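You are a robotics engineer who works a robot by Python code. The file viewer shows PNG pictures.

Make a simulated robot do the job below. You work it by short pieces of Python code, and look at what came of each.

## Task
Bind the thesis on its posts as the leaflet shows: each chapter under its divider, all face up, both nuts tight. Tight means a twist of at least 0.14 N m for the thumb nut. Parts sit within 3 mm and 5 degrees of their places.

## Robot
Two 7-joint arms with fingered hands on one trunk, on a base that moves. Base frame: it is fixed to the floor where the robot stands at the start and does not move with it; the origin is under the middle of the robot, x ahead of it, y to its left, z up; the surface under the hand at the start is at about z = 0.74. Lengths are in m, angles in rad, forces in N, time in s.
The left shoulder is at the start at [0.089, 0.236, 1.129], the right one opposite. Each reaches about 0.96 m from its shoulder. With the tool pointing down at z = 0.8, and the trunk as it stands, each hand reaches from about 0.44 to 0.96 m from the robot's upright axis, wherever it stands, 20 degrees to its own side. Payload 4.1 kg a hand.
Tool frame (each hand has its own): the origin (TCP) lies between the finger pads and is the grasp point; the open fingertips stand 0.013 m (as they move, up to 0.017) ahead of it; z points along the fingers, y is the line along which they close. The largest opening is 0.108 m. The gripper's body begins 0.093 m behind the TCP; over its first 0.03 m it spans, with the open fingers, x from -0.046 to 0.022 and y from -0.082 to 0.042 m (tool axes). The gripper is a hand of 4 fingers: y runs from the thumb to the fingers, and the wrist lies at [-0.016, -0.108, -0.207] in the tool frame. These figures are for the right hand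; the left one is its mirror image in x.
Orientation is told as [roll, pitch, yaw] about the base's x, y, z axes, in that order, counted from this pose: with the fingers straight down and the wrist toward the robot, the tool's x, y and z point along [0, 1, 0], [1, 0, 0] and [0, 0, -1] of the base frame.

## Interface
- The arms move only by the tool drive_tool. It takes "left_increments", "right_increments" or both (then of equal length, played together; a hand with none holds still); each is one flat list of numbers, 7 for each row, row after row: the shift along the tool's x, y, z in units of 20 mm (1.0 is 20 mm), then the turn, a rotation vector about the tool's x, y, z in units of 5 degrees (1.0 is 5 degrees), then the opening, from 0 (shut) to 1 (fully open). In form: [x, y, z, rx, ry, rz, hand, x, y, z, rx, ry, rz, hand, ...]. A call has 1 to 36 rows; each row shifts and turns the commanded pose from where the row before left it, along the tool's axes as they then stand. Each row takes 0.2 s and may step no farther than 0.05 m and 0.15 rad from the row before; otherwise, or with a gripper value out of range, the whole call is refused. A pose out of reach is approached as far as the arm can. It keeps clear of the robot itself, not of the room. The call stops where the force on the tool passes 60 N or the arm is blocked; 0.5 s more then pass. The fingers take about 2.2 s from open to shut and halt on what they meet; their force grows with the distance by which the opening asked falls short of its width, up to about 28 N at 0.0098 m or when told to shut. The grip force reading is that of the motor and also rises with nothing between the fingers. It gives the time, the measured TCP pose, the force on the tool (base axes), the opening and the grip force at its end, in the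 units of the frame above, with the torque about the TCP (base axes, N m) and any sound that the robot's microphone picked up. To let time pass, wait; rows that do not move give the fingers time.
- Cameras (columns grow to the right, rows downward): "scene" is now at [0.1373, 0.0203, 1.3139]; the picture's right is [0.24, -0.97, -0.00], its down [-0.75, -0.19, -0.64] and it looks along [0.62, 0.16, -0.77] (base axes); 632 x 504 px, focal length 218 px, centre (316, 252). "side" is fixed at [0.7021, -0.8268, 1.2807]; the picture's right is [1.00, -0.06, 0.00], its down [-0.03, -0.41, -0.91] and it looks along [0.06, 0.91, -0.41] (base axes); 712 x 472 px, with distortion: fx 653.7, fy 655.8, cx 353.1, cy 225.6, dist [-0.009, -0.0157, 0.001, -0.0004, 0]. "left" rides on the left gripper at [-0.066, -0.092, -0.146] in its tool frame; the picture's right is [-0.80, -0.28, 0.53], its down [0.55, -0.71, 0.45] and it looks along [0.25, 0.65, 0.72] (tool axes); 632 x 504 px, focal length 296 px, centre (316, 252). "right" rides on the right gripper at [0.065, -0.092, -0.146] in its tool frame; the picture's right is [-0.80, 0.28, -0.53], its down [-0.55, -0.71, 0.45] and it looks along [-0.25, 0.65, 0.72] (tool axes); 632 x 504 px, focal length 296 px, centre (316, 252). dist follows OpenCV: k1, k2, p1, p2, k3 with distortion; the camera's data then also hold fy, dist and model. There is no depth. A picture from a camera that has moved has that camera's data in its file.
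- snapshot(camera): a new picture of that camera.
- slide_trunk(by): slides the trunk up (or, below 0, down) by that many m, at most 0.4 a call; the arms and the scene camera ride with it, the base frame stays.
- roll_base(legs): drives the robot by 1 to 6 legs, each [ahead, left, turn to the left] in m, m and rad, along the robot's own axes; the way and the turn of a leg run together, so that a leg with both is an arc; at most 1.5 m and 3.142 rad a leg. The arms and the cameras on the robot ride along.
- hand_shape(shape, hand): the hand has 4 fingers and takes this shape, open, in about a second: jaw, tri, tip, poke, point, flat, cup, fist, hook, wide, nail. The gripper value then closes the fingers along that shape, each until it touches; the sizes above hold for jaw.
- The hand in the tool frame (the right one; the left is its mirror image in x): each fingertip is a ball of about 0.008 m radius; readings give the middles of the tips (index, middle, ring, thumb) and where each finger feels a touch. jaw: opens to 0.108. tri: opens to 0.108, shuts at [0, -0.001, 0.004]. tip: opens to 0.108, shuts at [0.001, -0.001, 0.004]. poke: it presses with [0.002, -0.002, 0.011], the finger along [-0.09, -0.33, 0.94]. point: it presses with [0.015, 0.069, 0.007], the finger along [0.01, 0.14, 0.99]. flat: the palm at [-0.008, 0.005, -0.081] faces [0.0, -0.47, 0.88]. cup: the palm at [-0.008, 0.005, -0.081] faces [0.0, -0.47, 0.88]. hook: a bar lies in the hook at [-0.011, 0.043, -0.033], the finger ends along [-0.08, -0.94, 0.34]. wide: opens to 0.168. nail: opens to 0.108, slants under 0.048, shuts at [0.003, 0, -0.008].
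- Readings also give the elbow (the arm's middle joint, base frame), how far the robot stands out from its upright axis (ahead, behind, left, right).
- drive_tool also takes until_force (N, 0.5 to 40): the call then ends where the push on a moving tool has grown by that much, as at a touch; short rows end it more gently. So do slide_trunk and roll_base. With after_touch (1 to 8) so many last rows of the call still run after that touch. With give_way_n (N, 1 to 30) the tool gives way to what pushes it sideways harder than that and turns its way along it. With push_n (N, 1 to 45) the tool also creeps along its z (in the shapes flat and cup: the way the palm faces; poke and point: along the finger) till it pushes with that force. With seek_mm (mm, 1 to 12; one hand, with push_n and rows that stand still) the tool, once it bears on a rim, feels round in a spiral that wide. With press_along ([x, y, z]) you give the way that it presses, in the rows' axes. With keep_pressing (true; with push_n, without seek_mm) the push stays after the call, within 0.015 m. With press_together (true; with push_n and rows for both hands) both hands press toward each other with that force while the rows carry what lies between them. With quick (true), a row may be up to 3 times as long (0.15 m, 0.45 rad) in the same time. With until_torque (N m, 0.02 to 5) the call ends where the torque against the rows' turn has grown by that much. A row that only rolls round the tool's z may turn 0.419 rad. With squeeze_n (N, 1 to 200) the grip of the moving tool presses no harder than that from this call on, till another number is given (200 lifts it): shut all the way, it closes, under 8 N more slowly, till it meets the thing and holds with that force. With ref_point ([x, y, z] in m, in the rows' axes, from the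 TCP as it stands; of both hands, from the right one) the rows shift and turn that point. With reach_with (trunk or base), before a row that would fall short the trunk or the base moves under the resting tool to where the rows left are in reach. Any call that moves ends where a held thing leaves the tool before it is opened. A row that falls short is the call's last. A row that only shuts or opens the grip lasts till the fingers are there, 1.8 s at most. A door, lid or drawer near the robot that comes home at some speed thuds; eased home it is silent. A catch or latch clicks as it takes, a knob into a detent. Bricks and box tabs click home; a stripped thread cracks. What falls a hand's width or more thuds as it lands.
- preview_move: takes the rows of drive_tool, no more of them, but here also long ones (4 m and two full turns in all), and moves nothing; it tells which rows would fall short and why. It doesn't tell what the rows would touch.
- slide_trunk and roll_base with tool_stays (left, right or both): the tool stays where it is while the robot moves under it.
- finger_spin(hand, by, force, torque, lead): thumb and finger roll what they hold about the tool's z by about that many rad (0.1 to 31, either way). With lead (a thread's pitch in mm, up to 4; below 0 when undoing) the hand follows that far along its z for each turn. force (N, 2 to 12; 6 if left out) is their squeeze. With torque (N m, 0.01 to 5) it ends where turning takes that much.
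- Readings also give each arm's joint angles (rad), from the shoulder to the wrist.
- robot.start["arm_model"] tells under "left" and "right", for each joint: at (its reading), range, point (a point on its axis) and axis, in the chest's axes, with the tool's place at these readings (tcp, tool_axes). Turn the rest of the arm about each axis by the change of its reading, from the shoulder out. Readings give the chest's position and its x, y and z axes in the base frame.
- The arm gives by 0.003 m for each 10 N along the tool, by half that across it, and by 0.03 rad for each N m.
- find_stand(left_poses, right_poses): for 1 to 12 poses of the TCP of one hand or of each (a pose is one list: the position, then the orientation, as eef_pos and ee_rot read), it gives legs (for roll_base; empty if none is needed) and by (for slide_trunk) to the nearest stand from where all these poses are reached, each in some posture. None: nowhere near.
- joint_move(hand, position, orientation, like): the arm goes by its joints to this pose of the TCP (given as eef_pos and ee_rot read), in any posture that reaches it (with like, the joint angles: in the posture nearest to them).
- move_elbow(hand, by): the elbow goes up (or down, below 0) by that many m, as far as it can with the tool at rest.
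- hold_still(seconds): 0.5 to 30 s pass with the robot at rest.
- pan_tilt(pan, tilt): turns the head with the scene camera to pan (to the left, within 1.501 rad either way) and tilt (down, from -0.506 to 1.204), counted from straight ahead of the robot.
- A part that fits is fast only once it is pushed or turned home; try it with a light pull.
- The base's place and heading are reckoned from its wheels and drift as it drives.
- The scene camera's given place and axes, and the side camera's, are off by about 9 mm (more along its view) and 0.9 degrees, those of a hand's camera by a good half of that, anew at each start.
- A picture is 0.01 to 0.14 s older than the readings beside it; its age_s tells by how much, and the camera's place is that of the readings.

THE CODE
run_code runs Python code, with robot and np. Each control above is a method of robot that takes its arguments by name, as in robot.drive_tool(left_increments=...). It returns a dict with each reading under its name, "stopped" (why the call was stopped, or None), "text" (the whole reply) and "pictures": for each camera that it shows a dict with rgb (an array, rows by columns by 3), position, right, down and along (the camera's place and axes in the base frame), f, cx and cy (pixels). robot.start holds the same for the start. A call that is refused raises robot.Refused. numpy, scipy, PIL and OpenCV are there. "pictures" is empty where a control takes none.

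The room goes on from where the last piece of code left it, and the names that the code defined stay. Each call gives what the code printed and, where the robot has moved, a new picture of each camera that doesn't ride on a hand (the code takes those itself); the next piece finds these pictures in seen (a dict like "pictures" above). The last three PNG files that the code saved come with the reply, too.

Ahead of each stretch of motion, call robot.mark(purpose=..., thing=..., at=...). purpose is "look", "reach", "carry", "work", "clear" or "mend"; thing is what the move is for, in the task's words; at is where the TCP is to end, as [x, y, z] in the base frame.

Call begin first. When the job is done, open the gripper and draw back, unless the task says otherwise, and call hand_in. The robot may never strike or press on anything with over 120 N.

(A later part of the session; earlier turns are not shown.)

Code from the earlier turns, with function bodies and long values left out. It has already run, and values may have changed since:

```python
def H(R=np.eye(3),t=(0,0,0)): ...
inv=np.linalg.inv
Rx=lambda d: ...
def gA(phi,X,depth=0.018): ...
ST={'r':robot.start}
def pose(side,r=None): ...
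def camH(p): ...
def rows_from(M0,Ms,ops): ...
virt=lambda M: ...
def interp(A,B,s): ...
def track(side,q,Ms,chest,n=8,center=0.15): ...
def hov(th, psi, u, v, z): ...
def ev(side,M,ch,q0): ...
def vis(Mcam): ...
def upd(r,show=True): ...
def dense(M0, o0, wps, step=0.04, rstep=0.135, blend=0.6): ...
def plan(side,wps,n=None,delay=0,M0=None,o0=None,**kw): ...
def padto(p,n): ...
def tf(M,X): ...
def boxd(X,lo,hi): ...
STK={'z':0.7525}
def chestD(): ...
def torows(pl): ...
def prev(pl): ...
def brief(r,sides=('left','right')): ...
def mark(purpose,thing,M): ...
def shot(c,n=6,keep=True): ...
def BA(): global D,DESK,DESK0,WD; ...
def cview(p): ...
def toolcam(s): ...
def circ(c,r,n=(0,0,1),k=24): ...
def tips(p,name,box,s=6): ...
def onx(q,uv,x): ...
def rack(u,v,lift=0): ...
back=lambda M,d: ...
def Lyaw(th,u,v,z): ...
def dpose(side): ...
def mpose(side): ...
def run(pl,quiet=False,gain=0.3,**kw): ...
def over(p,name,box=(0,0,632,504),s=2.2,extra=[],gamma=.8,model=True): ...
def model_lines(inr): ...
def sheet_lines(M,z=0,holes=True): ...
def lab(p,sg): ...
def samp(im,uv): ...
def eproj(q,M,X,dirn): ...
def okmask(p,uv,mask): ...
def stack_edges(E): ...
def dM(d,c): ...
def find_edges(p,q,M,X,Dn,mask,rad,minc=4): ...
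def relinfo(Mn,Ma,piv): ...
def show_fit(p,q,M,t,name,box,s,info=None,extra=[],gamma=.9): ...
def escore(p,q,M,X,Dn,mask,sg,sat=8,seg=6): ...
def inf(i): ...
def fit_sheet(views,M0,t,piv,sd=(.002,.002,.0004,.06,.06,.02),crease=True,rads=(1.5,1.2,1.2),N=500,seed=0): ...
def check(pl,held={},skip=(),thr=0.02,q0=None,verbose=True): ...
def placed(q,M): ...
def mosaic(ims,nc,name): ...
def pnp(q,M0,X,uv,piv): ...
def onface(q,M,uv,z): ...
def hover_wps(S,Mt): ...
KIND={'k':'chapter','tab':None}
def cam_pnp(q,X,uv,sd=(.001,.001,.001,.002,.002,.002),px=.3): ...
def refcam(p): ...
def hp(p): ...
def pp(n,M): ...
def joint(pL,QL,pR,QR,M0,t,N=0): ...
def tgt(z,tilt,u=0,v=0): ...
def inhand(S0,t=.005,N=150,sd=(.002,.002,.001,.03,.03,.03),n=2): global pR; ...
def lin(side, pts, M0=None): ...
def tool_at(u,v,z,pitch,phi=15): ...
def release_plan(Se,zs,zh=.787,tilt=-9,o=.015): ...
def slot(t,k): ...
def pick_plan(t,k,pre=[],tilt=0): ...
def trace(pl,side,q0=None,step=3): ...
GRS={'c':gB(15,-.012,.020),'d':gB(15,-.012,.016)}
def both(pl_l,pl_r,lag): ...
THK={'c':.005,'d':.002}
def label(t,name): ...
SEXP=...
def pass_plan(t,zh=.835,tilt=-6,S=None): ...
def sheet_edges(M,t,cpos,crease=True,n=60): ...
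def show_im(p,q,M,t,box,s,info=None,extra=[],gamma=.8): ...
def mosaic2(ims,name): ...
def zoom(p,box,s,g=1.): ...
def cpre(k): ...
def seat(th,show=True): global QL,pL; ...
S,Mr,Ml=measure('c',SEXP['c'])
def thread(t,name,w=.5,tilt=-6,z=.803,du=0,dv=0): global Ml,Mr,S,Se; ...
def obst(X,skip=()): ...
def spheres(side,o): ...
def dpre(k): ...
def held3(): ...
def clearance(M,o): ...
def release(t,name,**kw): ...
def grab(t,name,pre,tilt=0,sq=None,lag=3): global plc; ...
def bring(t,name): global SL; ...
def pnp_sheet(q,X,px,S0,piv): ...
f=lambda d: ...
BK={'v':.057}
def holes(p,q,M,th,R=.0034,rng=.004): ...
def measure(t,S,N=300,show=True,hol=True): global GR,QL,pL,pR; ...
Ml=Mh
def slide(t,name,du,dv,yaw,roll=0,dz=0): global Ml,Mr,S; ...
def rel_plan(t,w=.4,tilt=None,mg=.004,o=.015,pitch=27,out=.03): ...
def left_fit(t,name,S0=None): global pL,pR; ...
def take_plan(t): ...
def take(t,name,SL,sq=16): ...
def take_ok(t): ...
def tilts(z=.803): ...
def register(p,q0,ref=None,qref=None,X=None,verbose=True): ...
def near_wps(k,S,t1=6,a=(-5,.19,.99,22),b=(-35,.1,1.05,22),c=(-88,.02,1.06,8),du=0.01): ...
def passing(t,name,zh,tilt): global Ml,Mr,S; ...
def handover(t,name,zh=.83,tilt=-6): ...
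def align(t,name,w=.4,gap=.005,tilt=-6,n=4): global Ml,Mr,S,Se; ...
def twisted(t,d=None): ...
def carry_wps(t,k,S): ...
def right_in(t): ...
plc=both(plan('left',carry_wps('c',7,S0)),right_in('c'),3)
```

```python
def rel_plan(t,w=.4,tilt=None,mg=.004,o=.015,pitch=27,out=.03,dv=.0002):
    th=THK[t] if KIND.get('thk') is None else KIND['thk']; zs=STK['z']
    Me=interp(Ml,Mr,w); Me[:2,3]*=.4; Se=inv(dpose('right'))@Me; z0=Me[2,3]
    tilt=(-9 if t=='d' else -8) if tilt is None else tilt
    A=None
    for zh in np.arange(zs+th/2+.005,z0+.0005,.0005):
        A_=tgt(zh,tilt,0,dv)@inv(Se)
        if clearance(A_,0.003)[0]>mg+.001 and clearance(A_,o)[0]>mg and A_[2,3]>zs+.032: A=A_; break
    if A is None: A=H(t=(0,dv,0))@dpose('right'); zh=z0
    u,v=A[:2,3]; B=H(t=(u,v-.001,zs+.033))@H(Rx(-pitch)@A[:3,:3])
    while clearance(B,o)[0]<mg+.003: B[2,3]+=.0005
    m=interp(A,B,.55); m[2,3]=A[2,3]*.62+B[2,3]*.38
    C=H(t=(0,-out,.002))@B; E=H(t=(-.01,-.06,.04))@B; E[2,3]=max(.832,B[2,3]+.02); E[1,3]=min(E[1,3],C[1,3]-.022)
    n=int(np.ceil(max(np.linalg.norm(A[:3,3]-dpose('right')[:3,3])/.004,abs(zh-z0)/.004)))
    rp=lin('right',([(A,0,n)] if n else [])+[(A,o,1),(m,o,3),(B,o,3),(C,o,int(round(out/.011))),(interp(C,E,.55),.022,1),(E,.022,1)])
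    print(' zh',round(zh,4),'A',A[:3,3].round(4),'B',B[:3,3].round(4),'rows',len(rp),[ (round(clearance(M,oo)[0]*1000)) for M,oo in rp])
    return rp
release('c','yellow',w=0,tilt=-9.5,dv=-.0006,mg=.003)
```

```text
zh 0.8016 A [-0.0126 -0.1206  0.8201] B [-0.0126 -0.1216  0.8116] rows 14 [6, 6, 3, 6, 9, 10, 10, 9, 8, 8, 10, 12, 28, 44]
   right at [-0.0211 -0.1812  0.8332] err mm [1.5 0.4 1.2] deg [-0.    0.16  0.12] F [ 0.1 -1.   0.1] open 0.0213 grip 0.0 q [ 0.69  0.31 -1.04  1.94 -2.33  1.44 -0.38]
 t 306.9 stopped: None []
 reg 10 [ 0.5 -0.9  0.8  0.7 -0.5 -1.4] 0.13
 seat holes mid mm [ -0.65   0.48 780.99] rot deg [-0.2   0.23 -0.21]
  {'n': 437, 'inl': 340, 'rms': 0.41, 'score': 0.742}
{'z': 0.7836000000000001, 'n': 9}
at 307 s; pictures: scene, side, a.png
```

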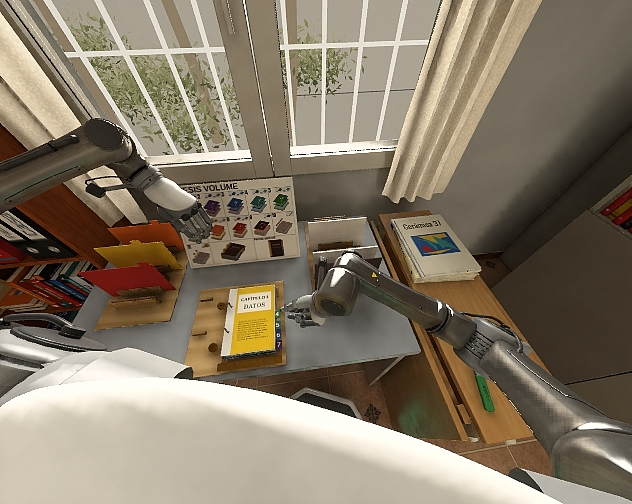

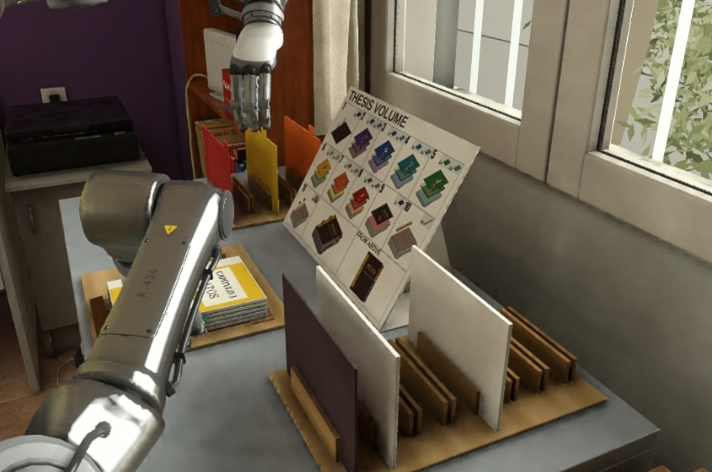

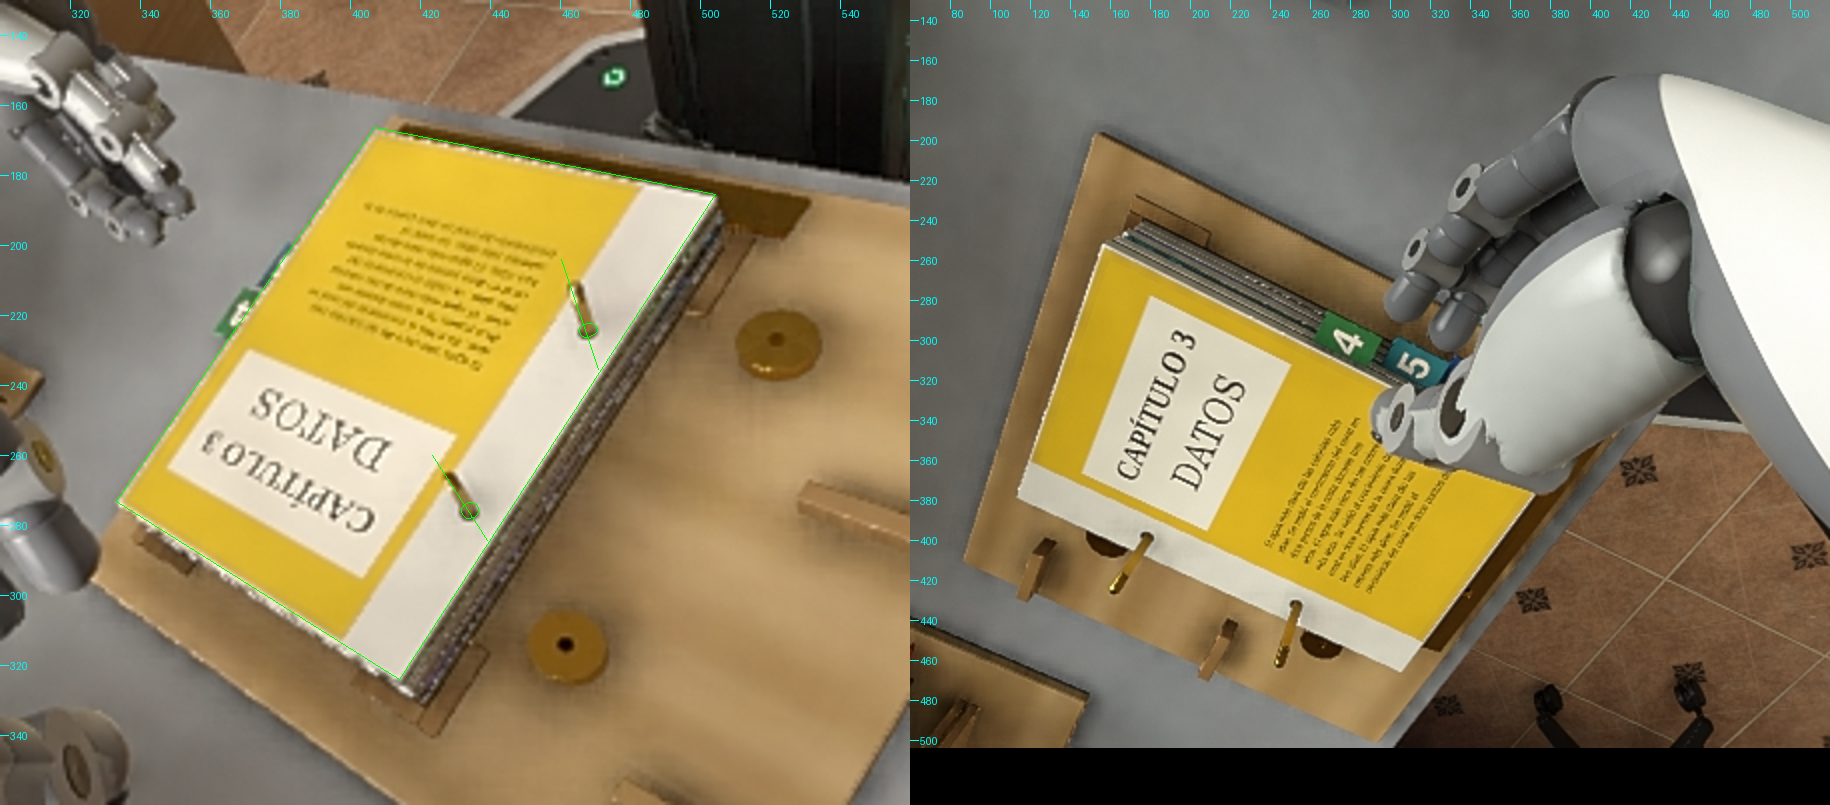

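```python
def ahead(t,k,pre,tilt,wps):
    pl={'left':pick_plan(t,k,pre=pre,tilt=tilt)}; low,q=check(pl,thr=.03); prev(pl); trace(pl,'left')
    S0=twisted(t); lp=plan('left',wps(k,S0),M0=pl['left'][-1][0],o0=0)
    check({'left':lp},held={'left':inv(S0)},skip=(t+str(k),'rackC','rackD','desk'),thr=.04,q0={'left':q['left']})
    full={'left':pl['left'][::2]+[pl['left'][-1]]+lp[1::2]+[lp[-1]]}; print(len(full['left'])); prev(full)
ahead('d',3,dpre(3),0,lambda k,S:carry_wps('d',k,S))
```

```text
rows 22 near: {'left d3': (-3, 21)} [('left', 'margin 0.35 err 0.0000')]
 preview: ['every row is in reach']
0 [ 0.19  1.53 -0.09  1.99  2.17 -1.42 -1.18] 0.0 [-0.07  0.33  1.21]
3 [-0.19  1.67  0.14  1.97  2.21 -1.14 -1.08] 0.0 [-0.11  0.35  1.26]
6 [-0.6   1.63  0.49  1.96  2.08 -0.96 -0.79] 0.0 [-0.15  0.37  1.26]
9 [-0.76  1.56  0.6   1.99  1.81 -0.82 -0.38] 0.0 [-0.18  0.38  1.25]
12 [-0.8   1.55  0.54  2.02  1.41 -0.7   0.2 ] 0.0 [-0.19  0.38  1.25]
15 [-0.69  1.53  0.37  2.    1.03 -0.78  0.77] 0.0 [-0.18  0.38  1.23]
18 [-0.52  1.47  0.1   1.94  0.85 -0.74  0.9 ] 0.0 [-0.18  0.38  1.19]
21 [-0.48  1.44  0.06  1.92  0.82 -0.74  0.89] 0.0 [-0.18  0.38  1.18]
 rows 30 near: {'left sheet leaflet': (26, 0)} [('left', 'margin 0.22 err 0.0000')]
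28
 preview: ['every row is in reach']
at 307 s; pictures: scene, side
```

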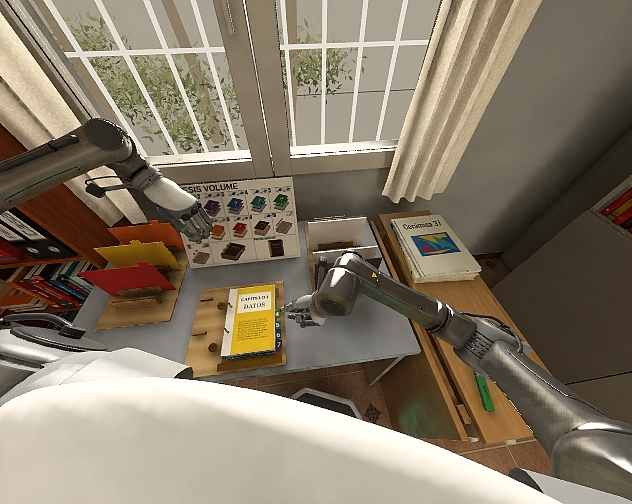

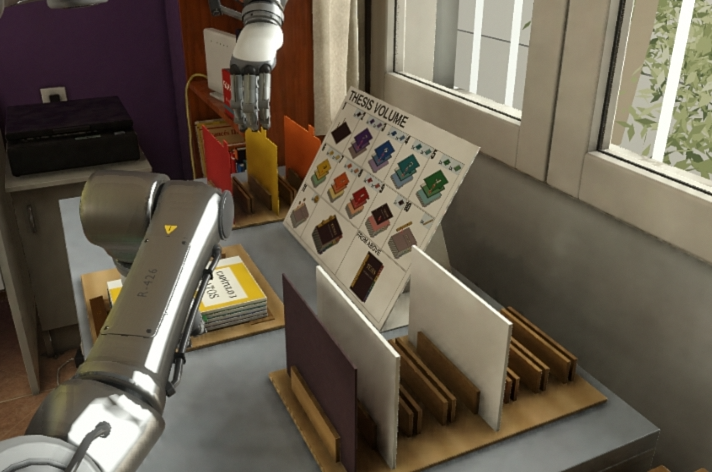

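```python
def lheld():
    tc=ST['r'].get('left_touch'); return tc is not None and sum(isinstance(x,(list,tuple)) and len(x)==3 for x in tc)>=3 and ST['r']['left_grasp_force']>12 and not ST['r']['stopped']
BK['v']=.052
grab('d','yellow',dpre(3),tilt=0)
if lheld() and 'every row is in reach' in prev(plc): bring('d','yellow')
```

```text
rows 22 near: {'left d3': (-3, 21)} [('left', 'margin 0.35 err 0.0000')]
 preview: ['every row is in reach']
   left at [0.2459 0.2543 0.8811] err mm [ 0.   0.6 -0.2] deg [-0.17  0.   -0.13] F [ 1.1  0.8 -0.3] open 0.0 grip 15.9 q [-0.52  1.5   0.02  1.92  0.8  -0.66  0.96]
 t 312.8 stopped: None ['left_touch: [[-0.0078, -0.0008, 0.004], [0.0092, -0.0008, 0.003], [0.0277, -0.0006, 0.0008], [-0.0014, -0.0025, 0.0027]]']
 rows 33 near: {'left sheet desk': (5, 0), 'left sheet leaflet': (26, 0), 'left sheet rackD': (-32, 0), 'left sheet right': (23, 30)} [('left', 'margin 0.22 err 0.0000'), ('right', 'margin 0.43 err 0.0000')]
 preview: ['every row is in reach']
 preview: ['every row is in reach']
   left at [ 0.1081 -0.0806  1.0249] err mm [ 1.  -0.4 -0.1] deg [-0.15 -0.35  0.16] F [ 0.5 -0.9  0.5] open 0.0 grip 16.0 q [-1.06  2.5   0.92  1.88  2.74 -1.24 -2.05]
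   right at [ 0.1458 -0.1623  1.0758] err mm [0.  0.8 1.6] deg [ 0.09 -0.02 -0.21] F [0.2 0.8 0.6] open 0.0263 grip 0.1 q [ 1.48  0.31 -1.02  1.51 -1.89  1.15 -2.39]
 t 320.1 stopped: None ['left_touch: [[-0.0103, 0.0021, 0.0039], [0.0085, -0.0015, 0.0027], [0.0269, -0.0031, -0.0004], [-0.0002, -0.0017, 0.0033]]']
 left in hand pivot shift mm [-0.4 -0.3 -0.7] rot deg [-4.2  -6.06 -1.87] {'n': 184, 'inl': 172, 'rms': 0.26, 'score': 0.729}
at 320 s; pictures: scene, side, a.png, b.png
```

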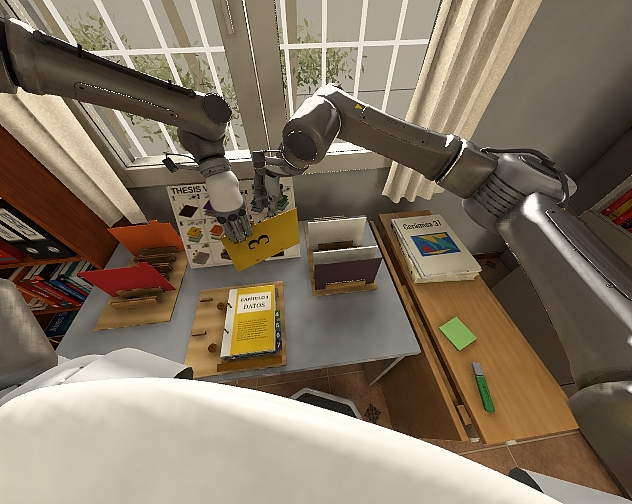

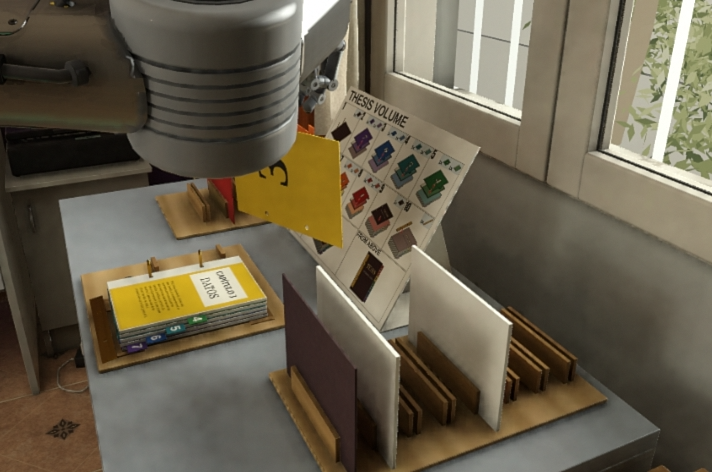

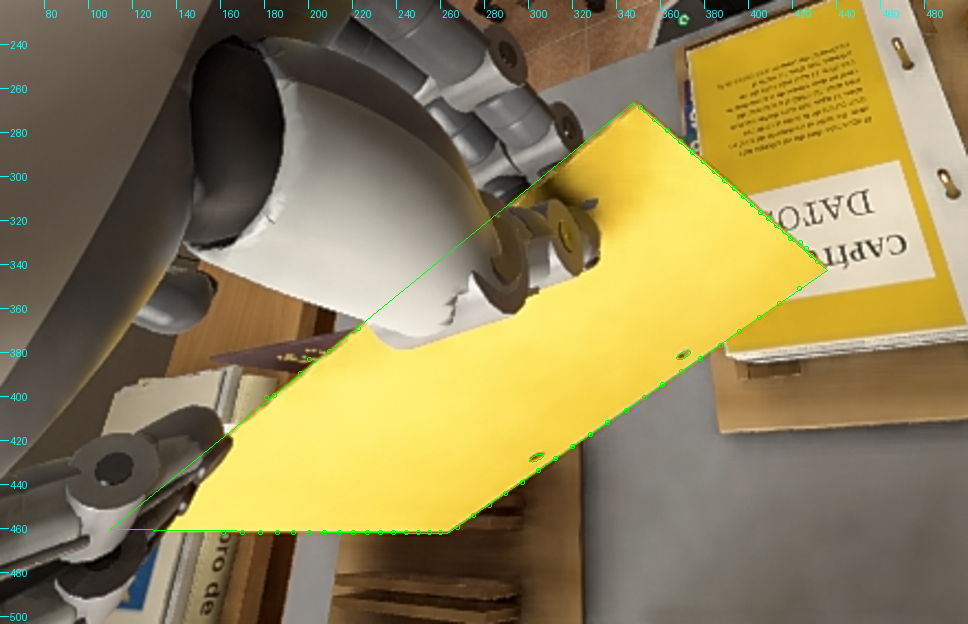

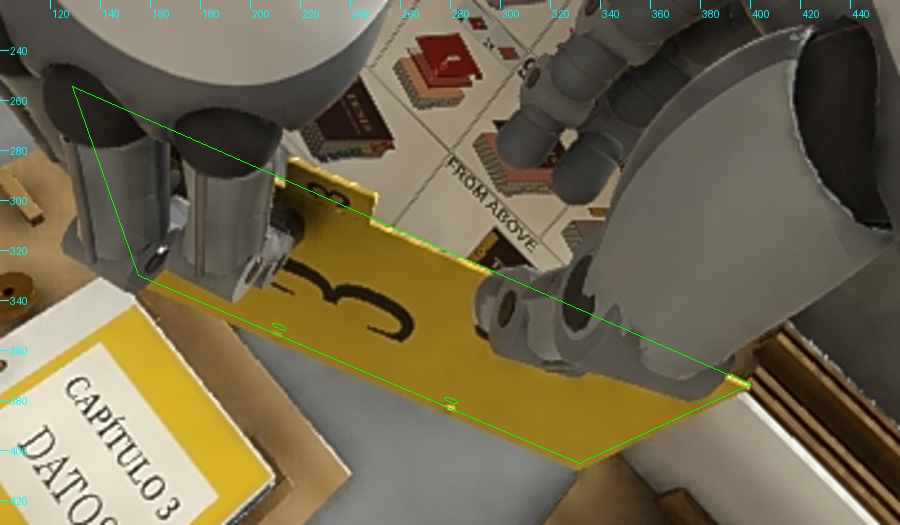

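```python
SEXP['d']=inv(GRS['d'])@dM(np.r_[-.0003,.001,.001,np.radians([2.3,0,0])],GRS['d'][:3,3])
print(ST['r']['left_elbow'] if 'left_elbow' in ST['r'] else [k for k in ST['r'] if 'elbow' in k])
handover('d','yellow',zh=.831,tilt=-7)
```

```text
[0.4407, 0.2509, 1.4175]
 rows 6 near: {'hands ': (29, 5), 'left sheet right': (0, 5)} [('right', 'margin 0.62 err 0.0000')]
 preview: ['every row is in reach']
   right at [ 0.14   -0.1531  1.0261] err mm [-0.5 -1.6  1.1] deg [-0.07  0.1  -0.13] F [-0.7  0.3 -0.2] open 0.0 grip 16.3 q [ 1.41  0.29 -1.08  1.56 -2.02  1.09 -2.33]
 t 322.9 stopped: None ['left_touch: [[-0.0094, 0.0003, 0.0033], [0.0088, -0.0006, 0.0032], [0.0266, -0.0024, -0.0002], [-0.0016, -0.0018, 0.0035]]', 'right_touch: [[0.0104, 0.001, 0.0041], [-0.0093, 0.0012, 0.0046], -, [0.0009, -0.0015, 0.0026]]']
 held True
 rows 28 near: {'right sheet left': (11, 1)} [('left', 'margin 0.06 err 0.0000'), ('right', 'margin 0.60 err 0.0000')]
 preview: ['every row is in reach']
   left at [0.1508 0.044  1.001 ] err mm [ 0.8 -1.   1. ] deg [ 0.16  0.18 -0.16] F [-0.1 -0.7 -0.8] open 0.0204 grip 0.0 q [-0.99  2.17  0.7   1.85  2.67 -1.06 -1.67]
   right at [-0.0113 -0.1201  0.8431] err mm [ 0.4  0.2 -1.7] deg [ 0.14 -0.03  0.13] F [-0.8 -0.1 -0.3] open 0.0 grip 15.6 q [ 0.51  0.24 -0.97  1.83 -2.25  1.14 -0.51]
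 t 330.2 stopped: None ['right_touch: [[0.0106, 0.0018, 0.004], [-0.0093, 0.0, 0.0047], -, [0.0015, -0.0013, 0.0036]]']
 in hand pivot shift mm [-0.3  1.   1.1] rot deg [1.77 1.54 0.88] {'n': 217, 'inl': 209, 'rms': 0.24, 'score': 0.751}
 reg 10 [ 1.8 -1.2 -0.3  1.   2.3 -1.9] 0.09
 right holes mid mm [ -2.2   -0.54 828.64] rot deg [-7.47  1.58  0.92]
 left holes mid mm [ -0.81  -0.16 828.22] rot deg [-7.25  1.56  0.8 ]
  {'n': 201, 'inl': 176, 'rms': 0.3, 'score': 0.731}
 holes near [-40.24  -0.19 829.44] far [ 38.68   0.25 827.29] mid [ -0.78   0.03 828.36] yaw 0.32
{-6: (np.float64(2.4), np.float64(-0.0)), -7: (np.float64(4.7), np.float64(2.1)), -8: (np.float64(7.0), np.float64(4.3)), -9: (np.float64(9.4), np.float64(6.5)), -10: (np.float64(11.7), np.float64(8.8)), -11: (np.float64(14.1), np.float64(11.2)), -12: (np.float64(16.5), np.float64(13.6))}
at 330 s; pictures: scene, side, a.png
```

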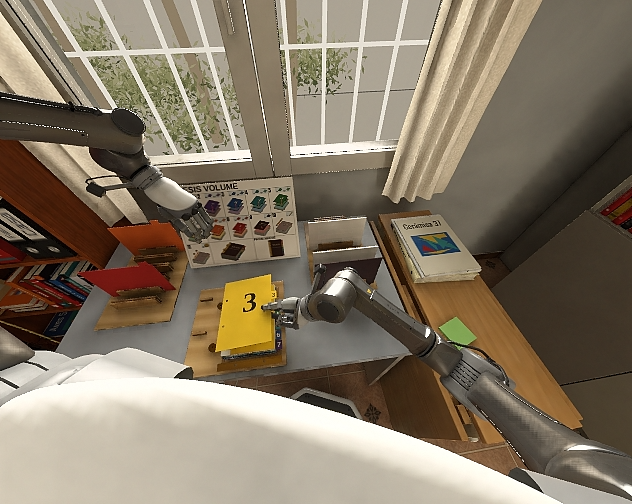

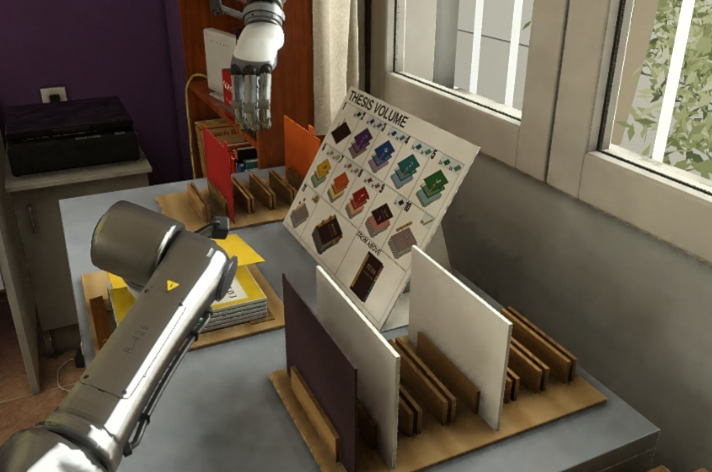

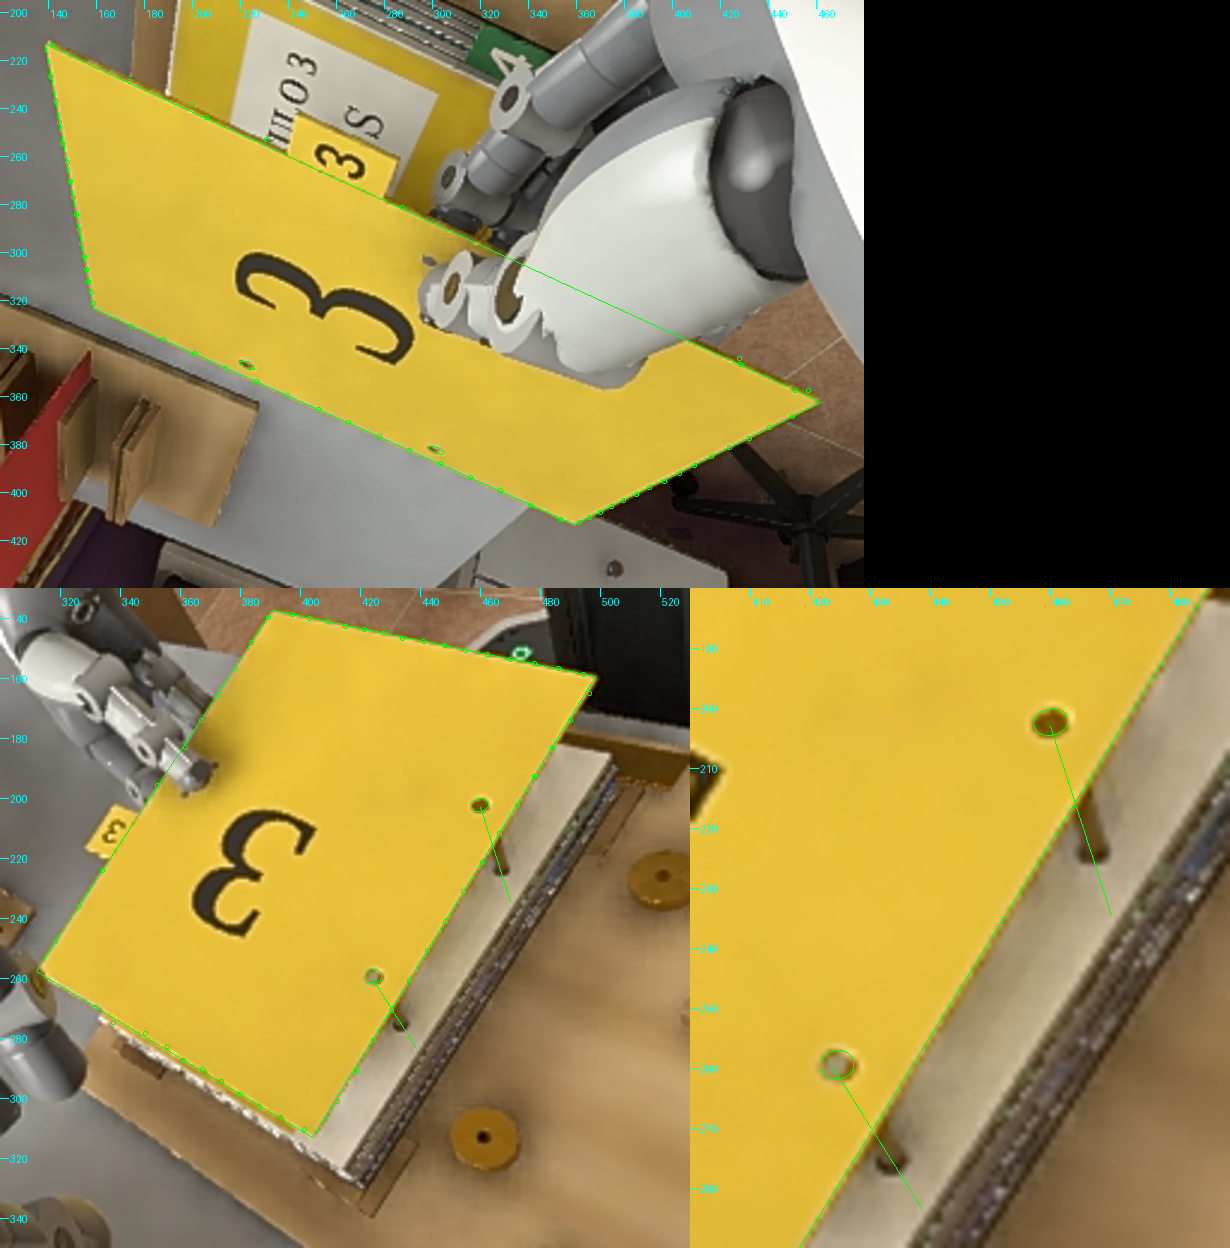

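```python
align('d','yellow',w=.25,tilt=-8,n=2)
```

```text
right at [-0.0126 -0.1202  0.8375] err mm [-0.4 -0.4  1. ] deg [0.31 0.12 0.22] F [ 0.5  0.9 -1. ] open 0.0 grip 15.8 q [ 0.49  0.24 -0.98  1.84 -2.29  1.12 -0.51]
 t 331.5 stopped: None ['right_touch: [[0.0097, 0.0009, 0.0039], [-0.009, -0.0009, 0.0041], -, [0.001, -0.0013, 0.0031]]']
 in hand pivot shift mm [-0.4  1.   1.1] rot deg [1.15 1.66 0.96] {'n': 219, 'inl': 205, 'rms': 0.22, 'score': 0.754}
 reg 11 [ 1.9 -1.3 -0.1  1.2  2.6 -1.5] 0.12
 right holes mid mm [ -1.36  -0.47 819.05] rot deg [-8.59  0.2   0.21]
 left holes mid mm [ -0.5    0.75 819.24] rot deg [-8.32  0.3   0.15]
  {'n': 207, 'inl': 177, 'rms': 0.3, 'score': 0.736}
 holes near [-40.23   1.02 819.18] far [ 39.8    1.11 818.83] mid [ -0.21   1.07 819.  ] yaw 0.07
at 331 s; pictures: scene, side, a.png
```

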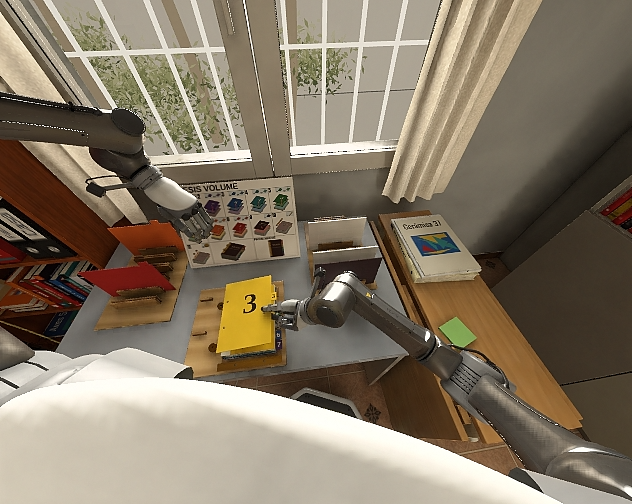

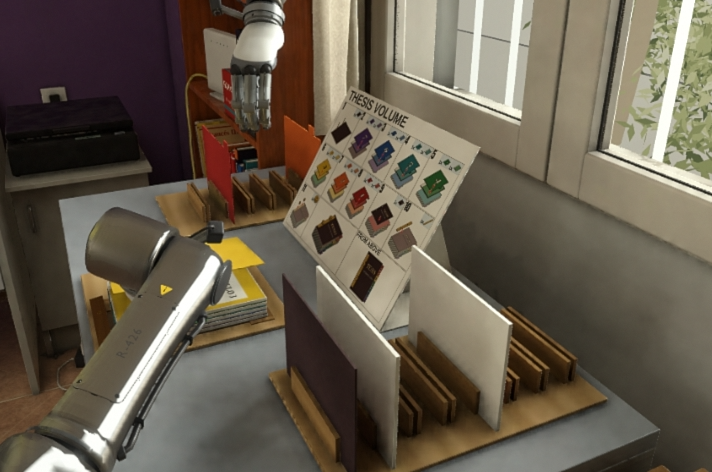

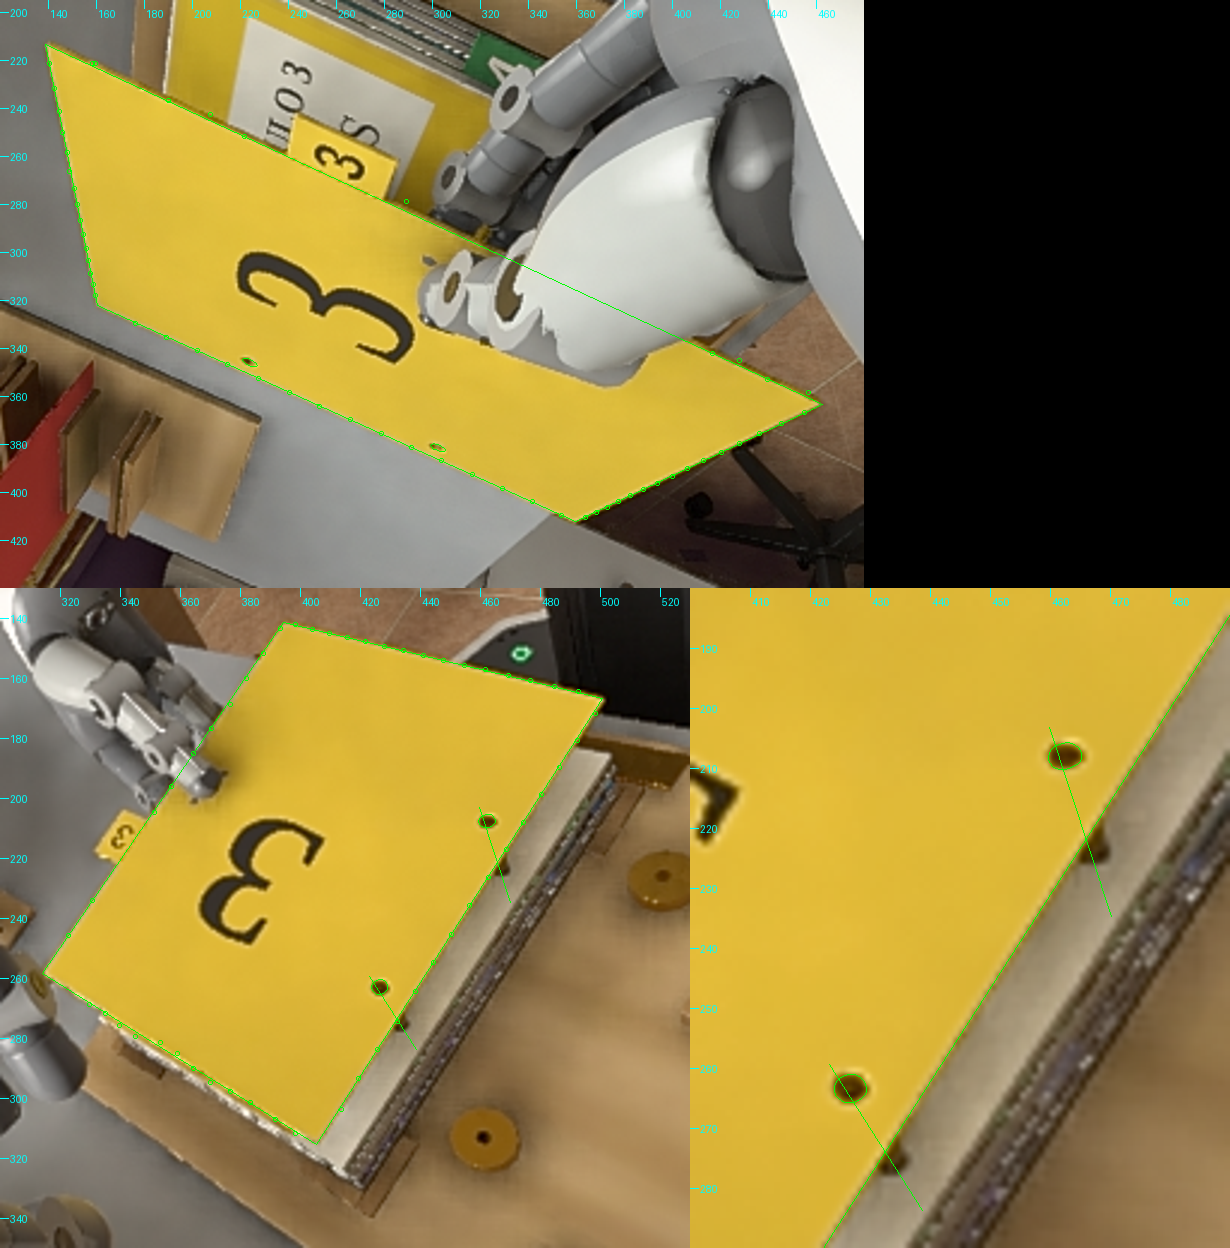

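```python
thread('d','yellow',w=.25,z=.803,tilt=-8.3,du=-.0003,dv=.0001)
```

```text
right at [-0.0119 -0.1206  0.8185] err mm [ 0.5 -0.2 -1.6] deg [-0.15 -0.06  0.39] F [-0.6  0.  -1.3] open 0.0 grip 15.9 q [ 0.48  0.25 -1.    1.8  -2.3   1.08 -0.54]
 t 333.6 stopped: None ['right_touch: [[0.0096, 0.001, 0.0042], [-0.0088, -0.0005, 0.0044], -, [0.0003, -0.0011, 0.0035]]']
 in hand pivot shift mm [-0.2  1.2  1. ] rot deg [1.3  1.59 0.81] {'n': 217, 'inl': 208, 'rms': 0.24, 'score': 0.746}
 reg 12 [ 1.9 -1.2 -0.   1.   2.3 -1.8] 0.15
 right holes mid mm [ -0.79  -1.09 802.38] rot deg [-8.43 -0.23 -0.01]
 left holes mid mm [  0.31  -0.12 802.22] rot deg [-8.31 -0.22 -0.05]
  {'n': 212, 'inl': 198, 'rms': 0.28, 'score': 0.743}
at 334 s; pictures: scene, side, a.png
```

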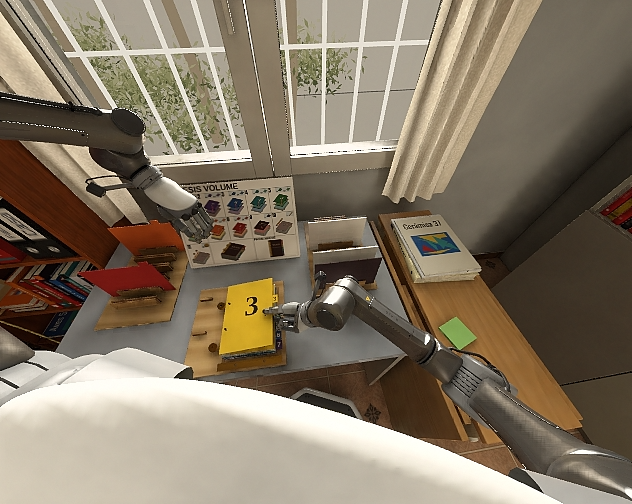

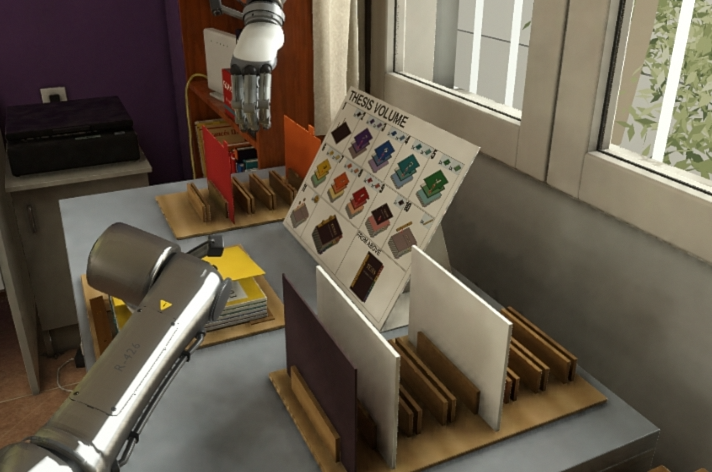

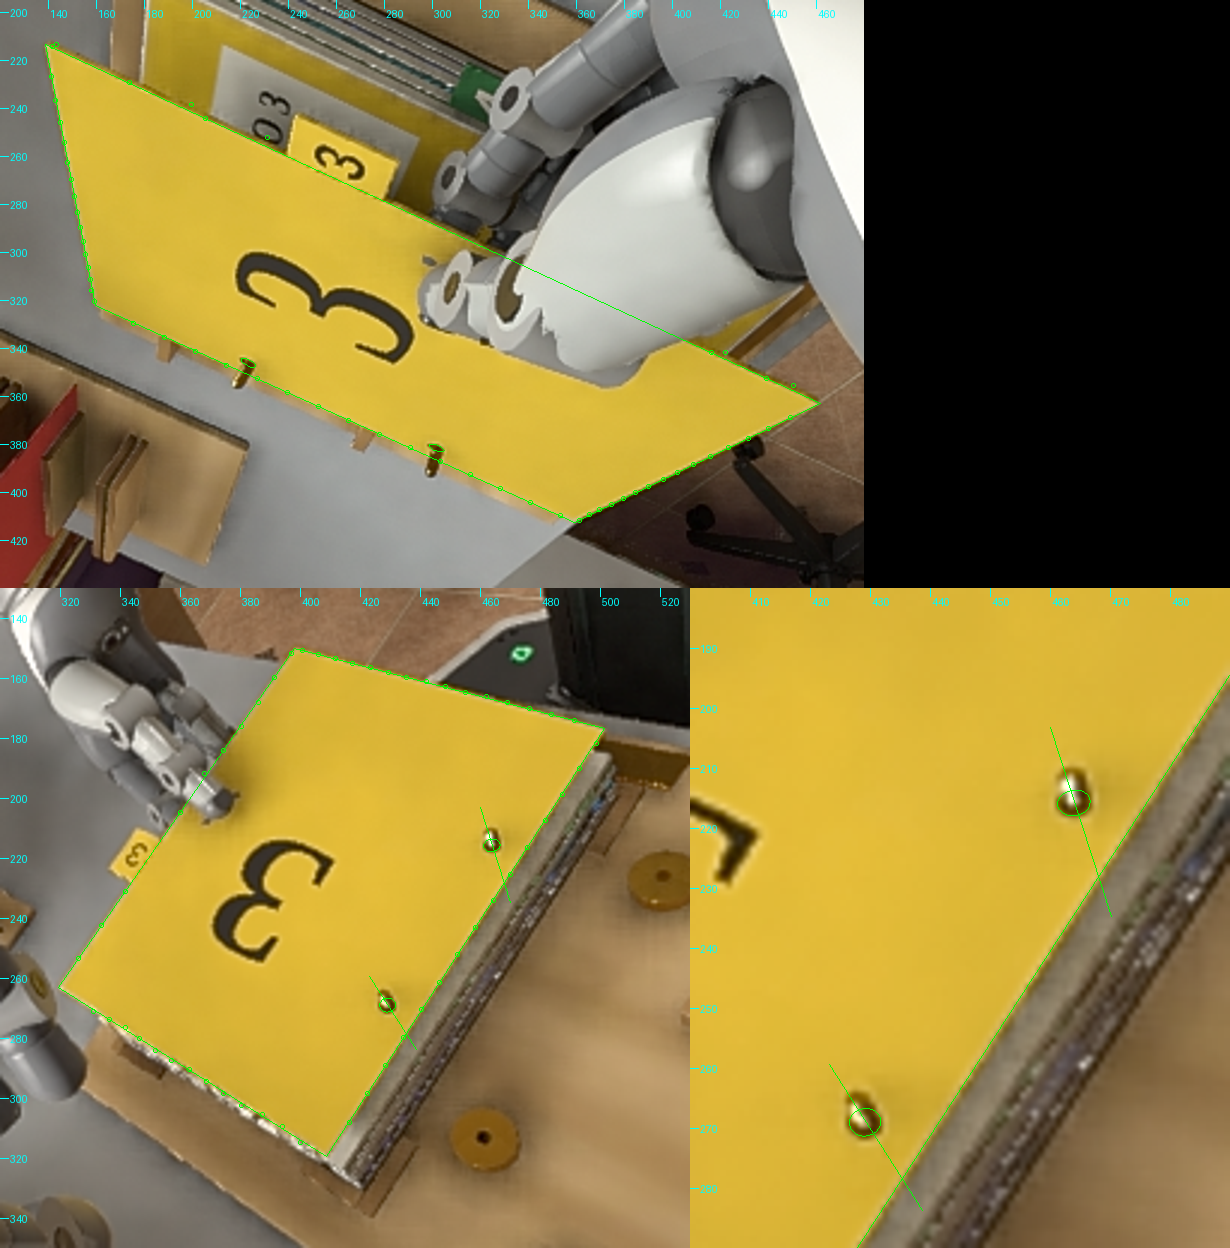

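```python
release('d','yellow',w=.3,out=.033,pitch=21,tilt=-10)
ahead('c',1,cpre(1),0,lambda k,S:carry_wps('c',k,S))
```

```text
zh 0.7976 A [-0.0123 -0.1195  0.8189] B [-0.0123 -0.1205  0.8166] rows 14 [8, 8, 4, 6, 7, 8, 8, 8, 8, 8, 11, 17, 32, 47]
   right at [-0.0233 -0.1793  0.8374] err mm [-1.1  1.2  0.8] deg [ 0.25 -0.   -0.13] F [ 0.2  0.2 -0.2] open 0.0229 grip 0.1 q [ 0.74  0.31 -1.1   1.98 -2.38  1.46 -0.24]
 t 337.9 stopped: None []
 reg 9 [ 1.8 -1.3 -0.3  1.2  2.2 -1.9] 0.16
 seat holes mid mm [ -1.46   0.3  783.98] rot deg [ 0.14 -0.11 -0.26]
  {'n': 222, 'inl': 222, 'rms': 0.15, 'score': 0.734}
{'z': 0.7856000000000001, 'n': 10}
 rows 22 near: {'left c0': (6, 20), 'left c1': (-4, 21)} [('left', 'margin 0.00 err 1.0703')]
 preview: ['left hand would fall short: row 11, 12, 13, 14, 15, 16, 17, 18, 19, 20 (row 11: joint 1, 2 at its end (1 is at the shoulder); short by 0.004 m and 0.017 rad; the last pose is in reach with the trunk moved by -0.05 m; with reach_with the robot looks for a place from which the rows are in reach)']
0 [-0.98  2.17  0.69  1.85  2.68 -1.03 -1.65] 0.0 [-0.05  0.26  1.39]
3 [-0.76  2.13  0.56  2.11  2.52 -0.69 -1.1 ] 0.0 [-0.07  0.28  1.39]
6 [-0.6   2.5   0.31  2.33  2.34 -0.08 -0.42] 0.0 [-0.04  0.17  1.48]
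9 [-0.63  2.57  0.37  2.3   2.86  0.34 -0.35] 0.1407 [-0.04  0.15  1.49]
12 [-0.55  2.57  0.47  2.34  2.86  0.73 -0.32] 0.3234 [-0.05  0.15  1.5 ]
15 [-1.15  2.57  2.06  2.51  2.86  2.01 -1.39] 0.8803 [0.02 0.13 1.43]
18 [-1.15  2.57  2.    2.51  2.85  2.01 -2.84] 0.9273 [0.02 0.13 1.43]
21 [-1.15  2.57  1.28  1.94 -0.06  1.94 -2.8 ] 0.8935 [0.03 0.13 1.41]
 rows 30 near: {'left c0': (13, 0), 'left sheet c0': (27, 1), 'left sheet c4': (33, 18), 'left sheet right': (30, 19)} [('left', 'margin 0.00 err 0.6591')]
28
 preview: ['left hand would fall short: row 6, 7, 8, 9, 10, 11, 12, 13, 14, 15, 16, 17, 18, 19, 20, 21 (row 6: joint 1, 2 at its end (1 is at the shoulder); short by 0.004 m and 0.017 rad; another posture of the arm reaches the last pose; with reach_with the robot looks for a place from which the rows are in reach)']
at 338 s; pictures: scene, side, a.png
```

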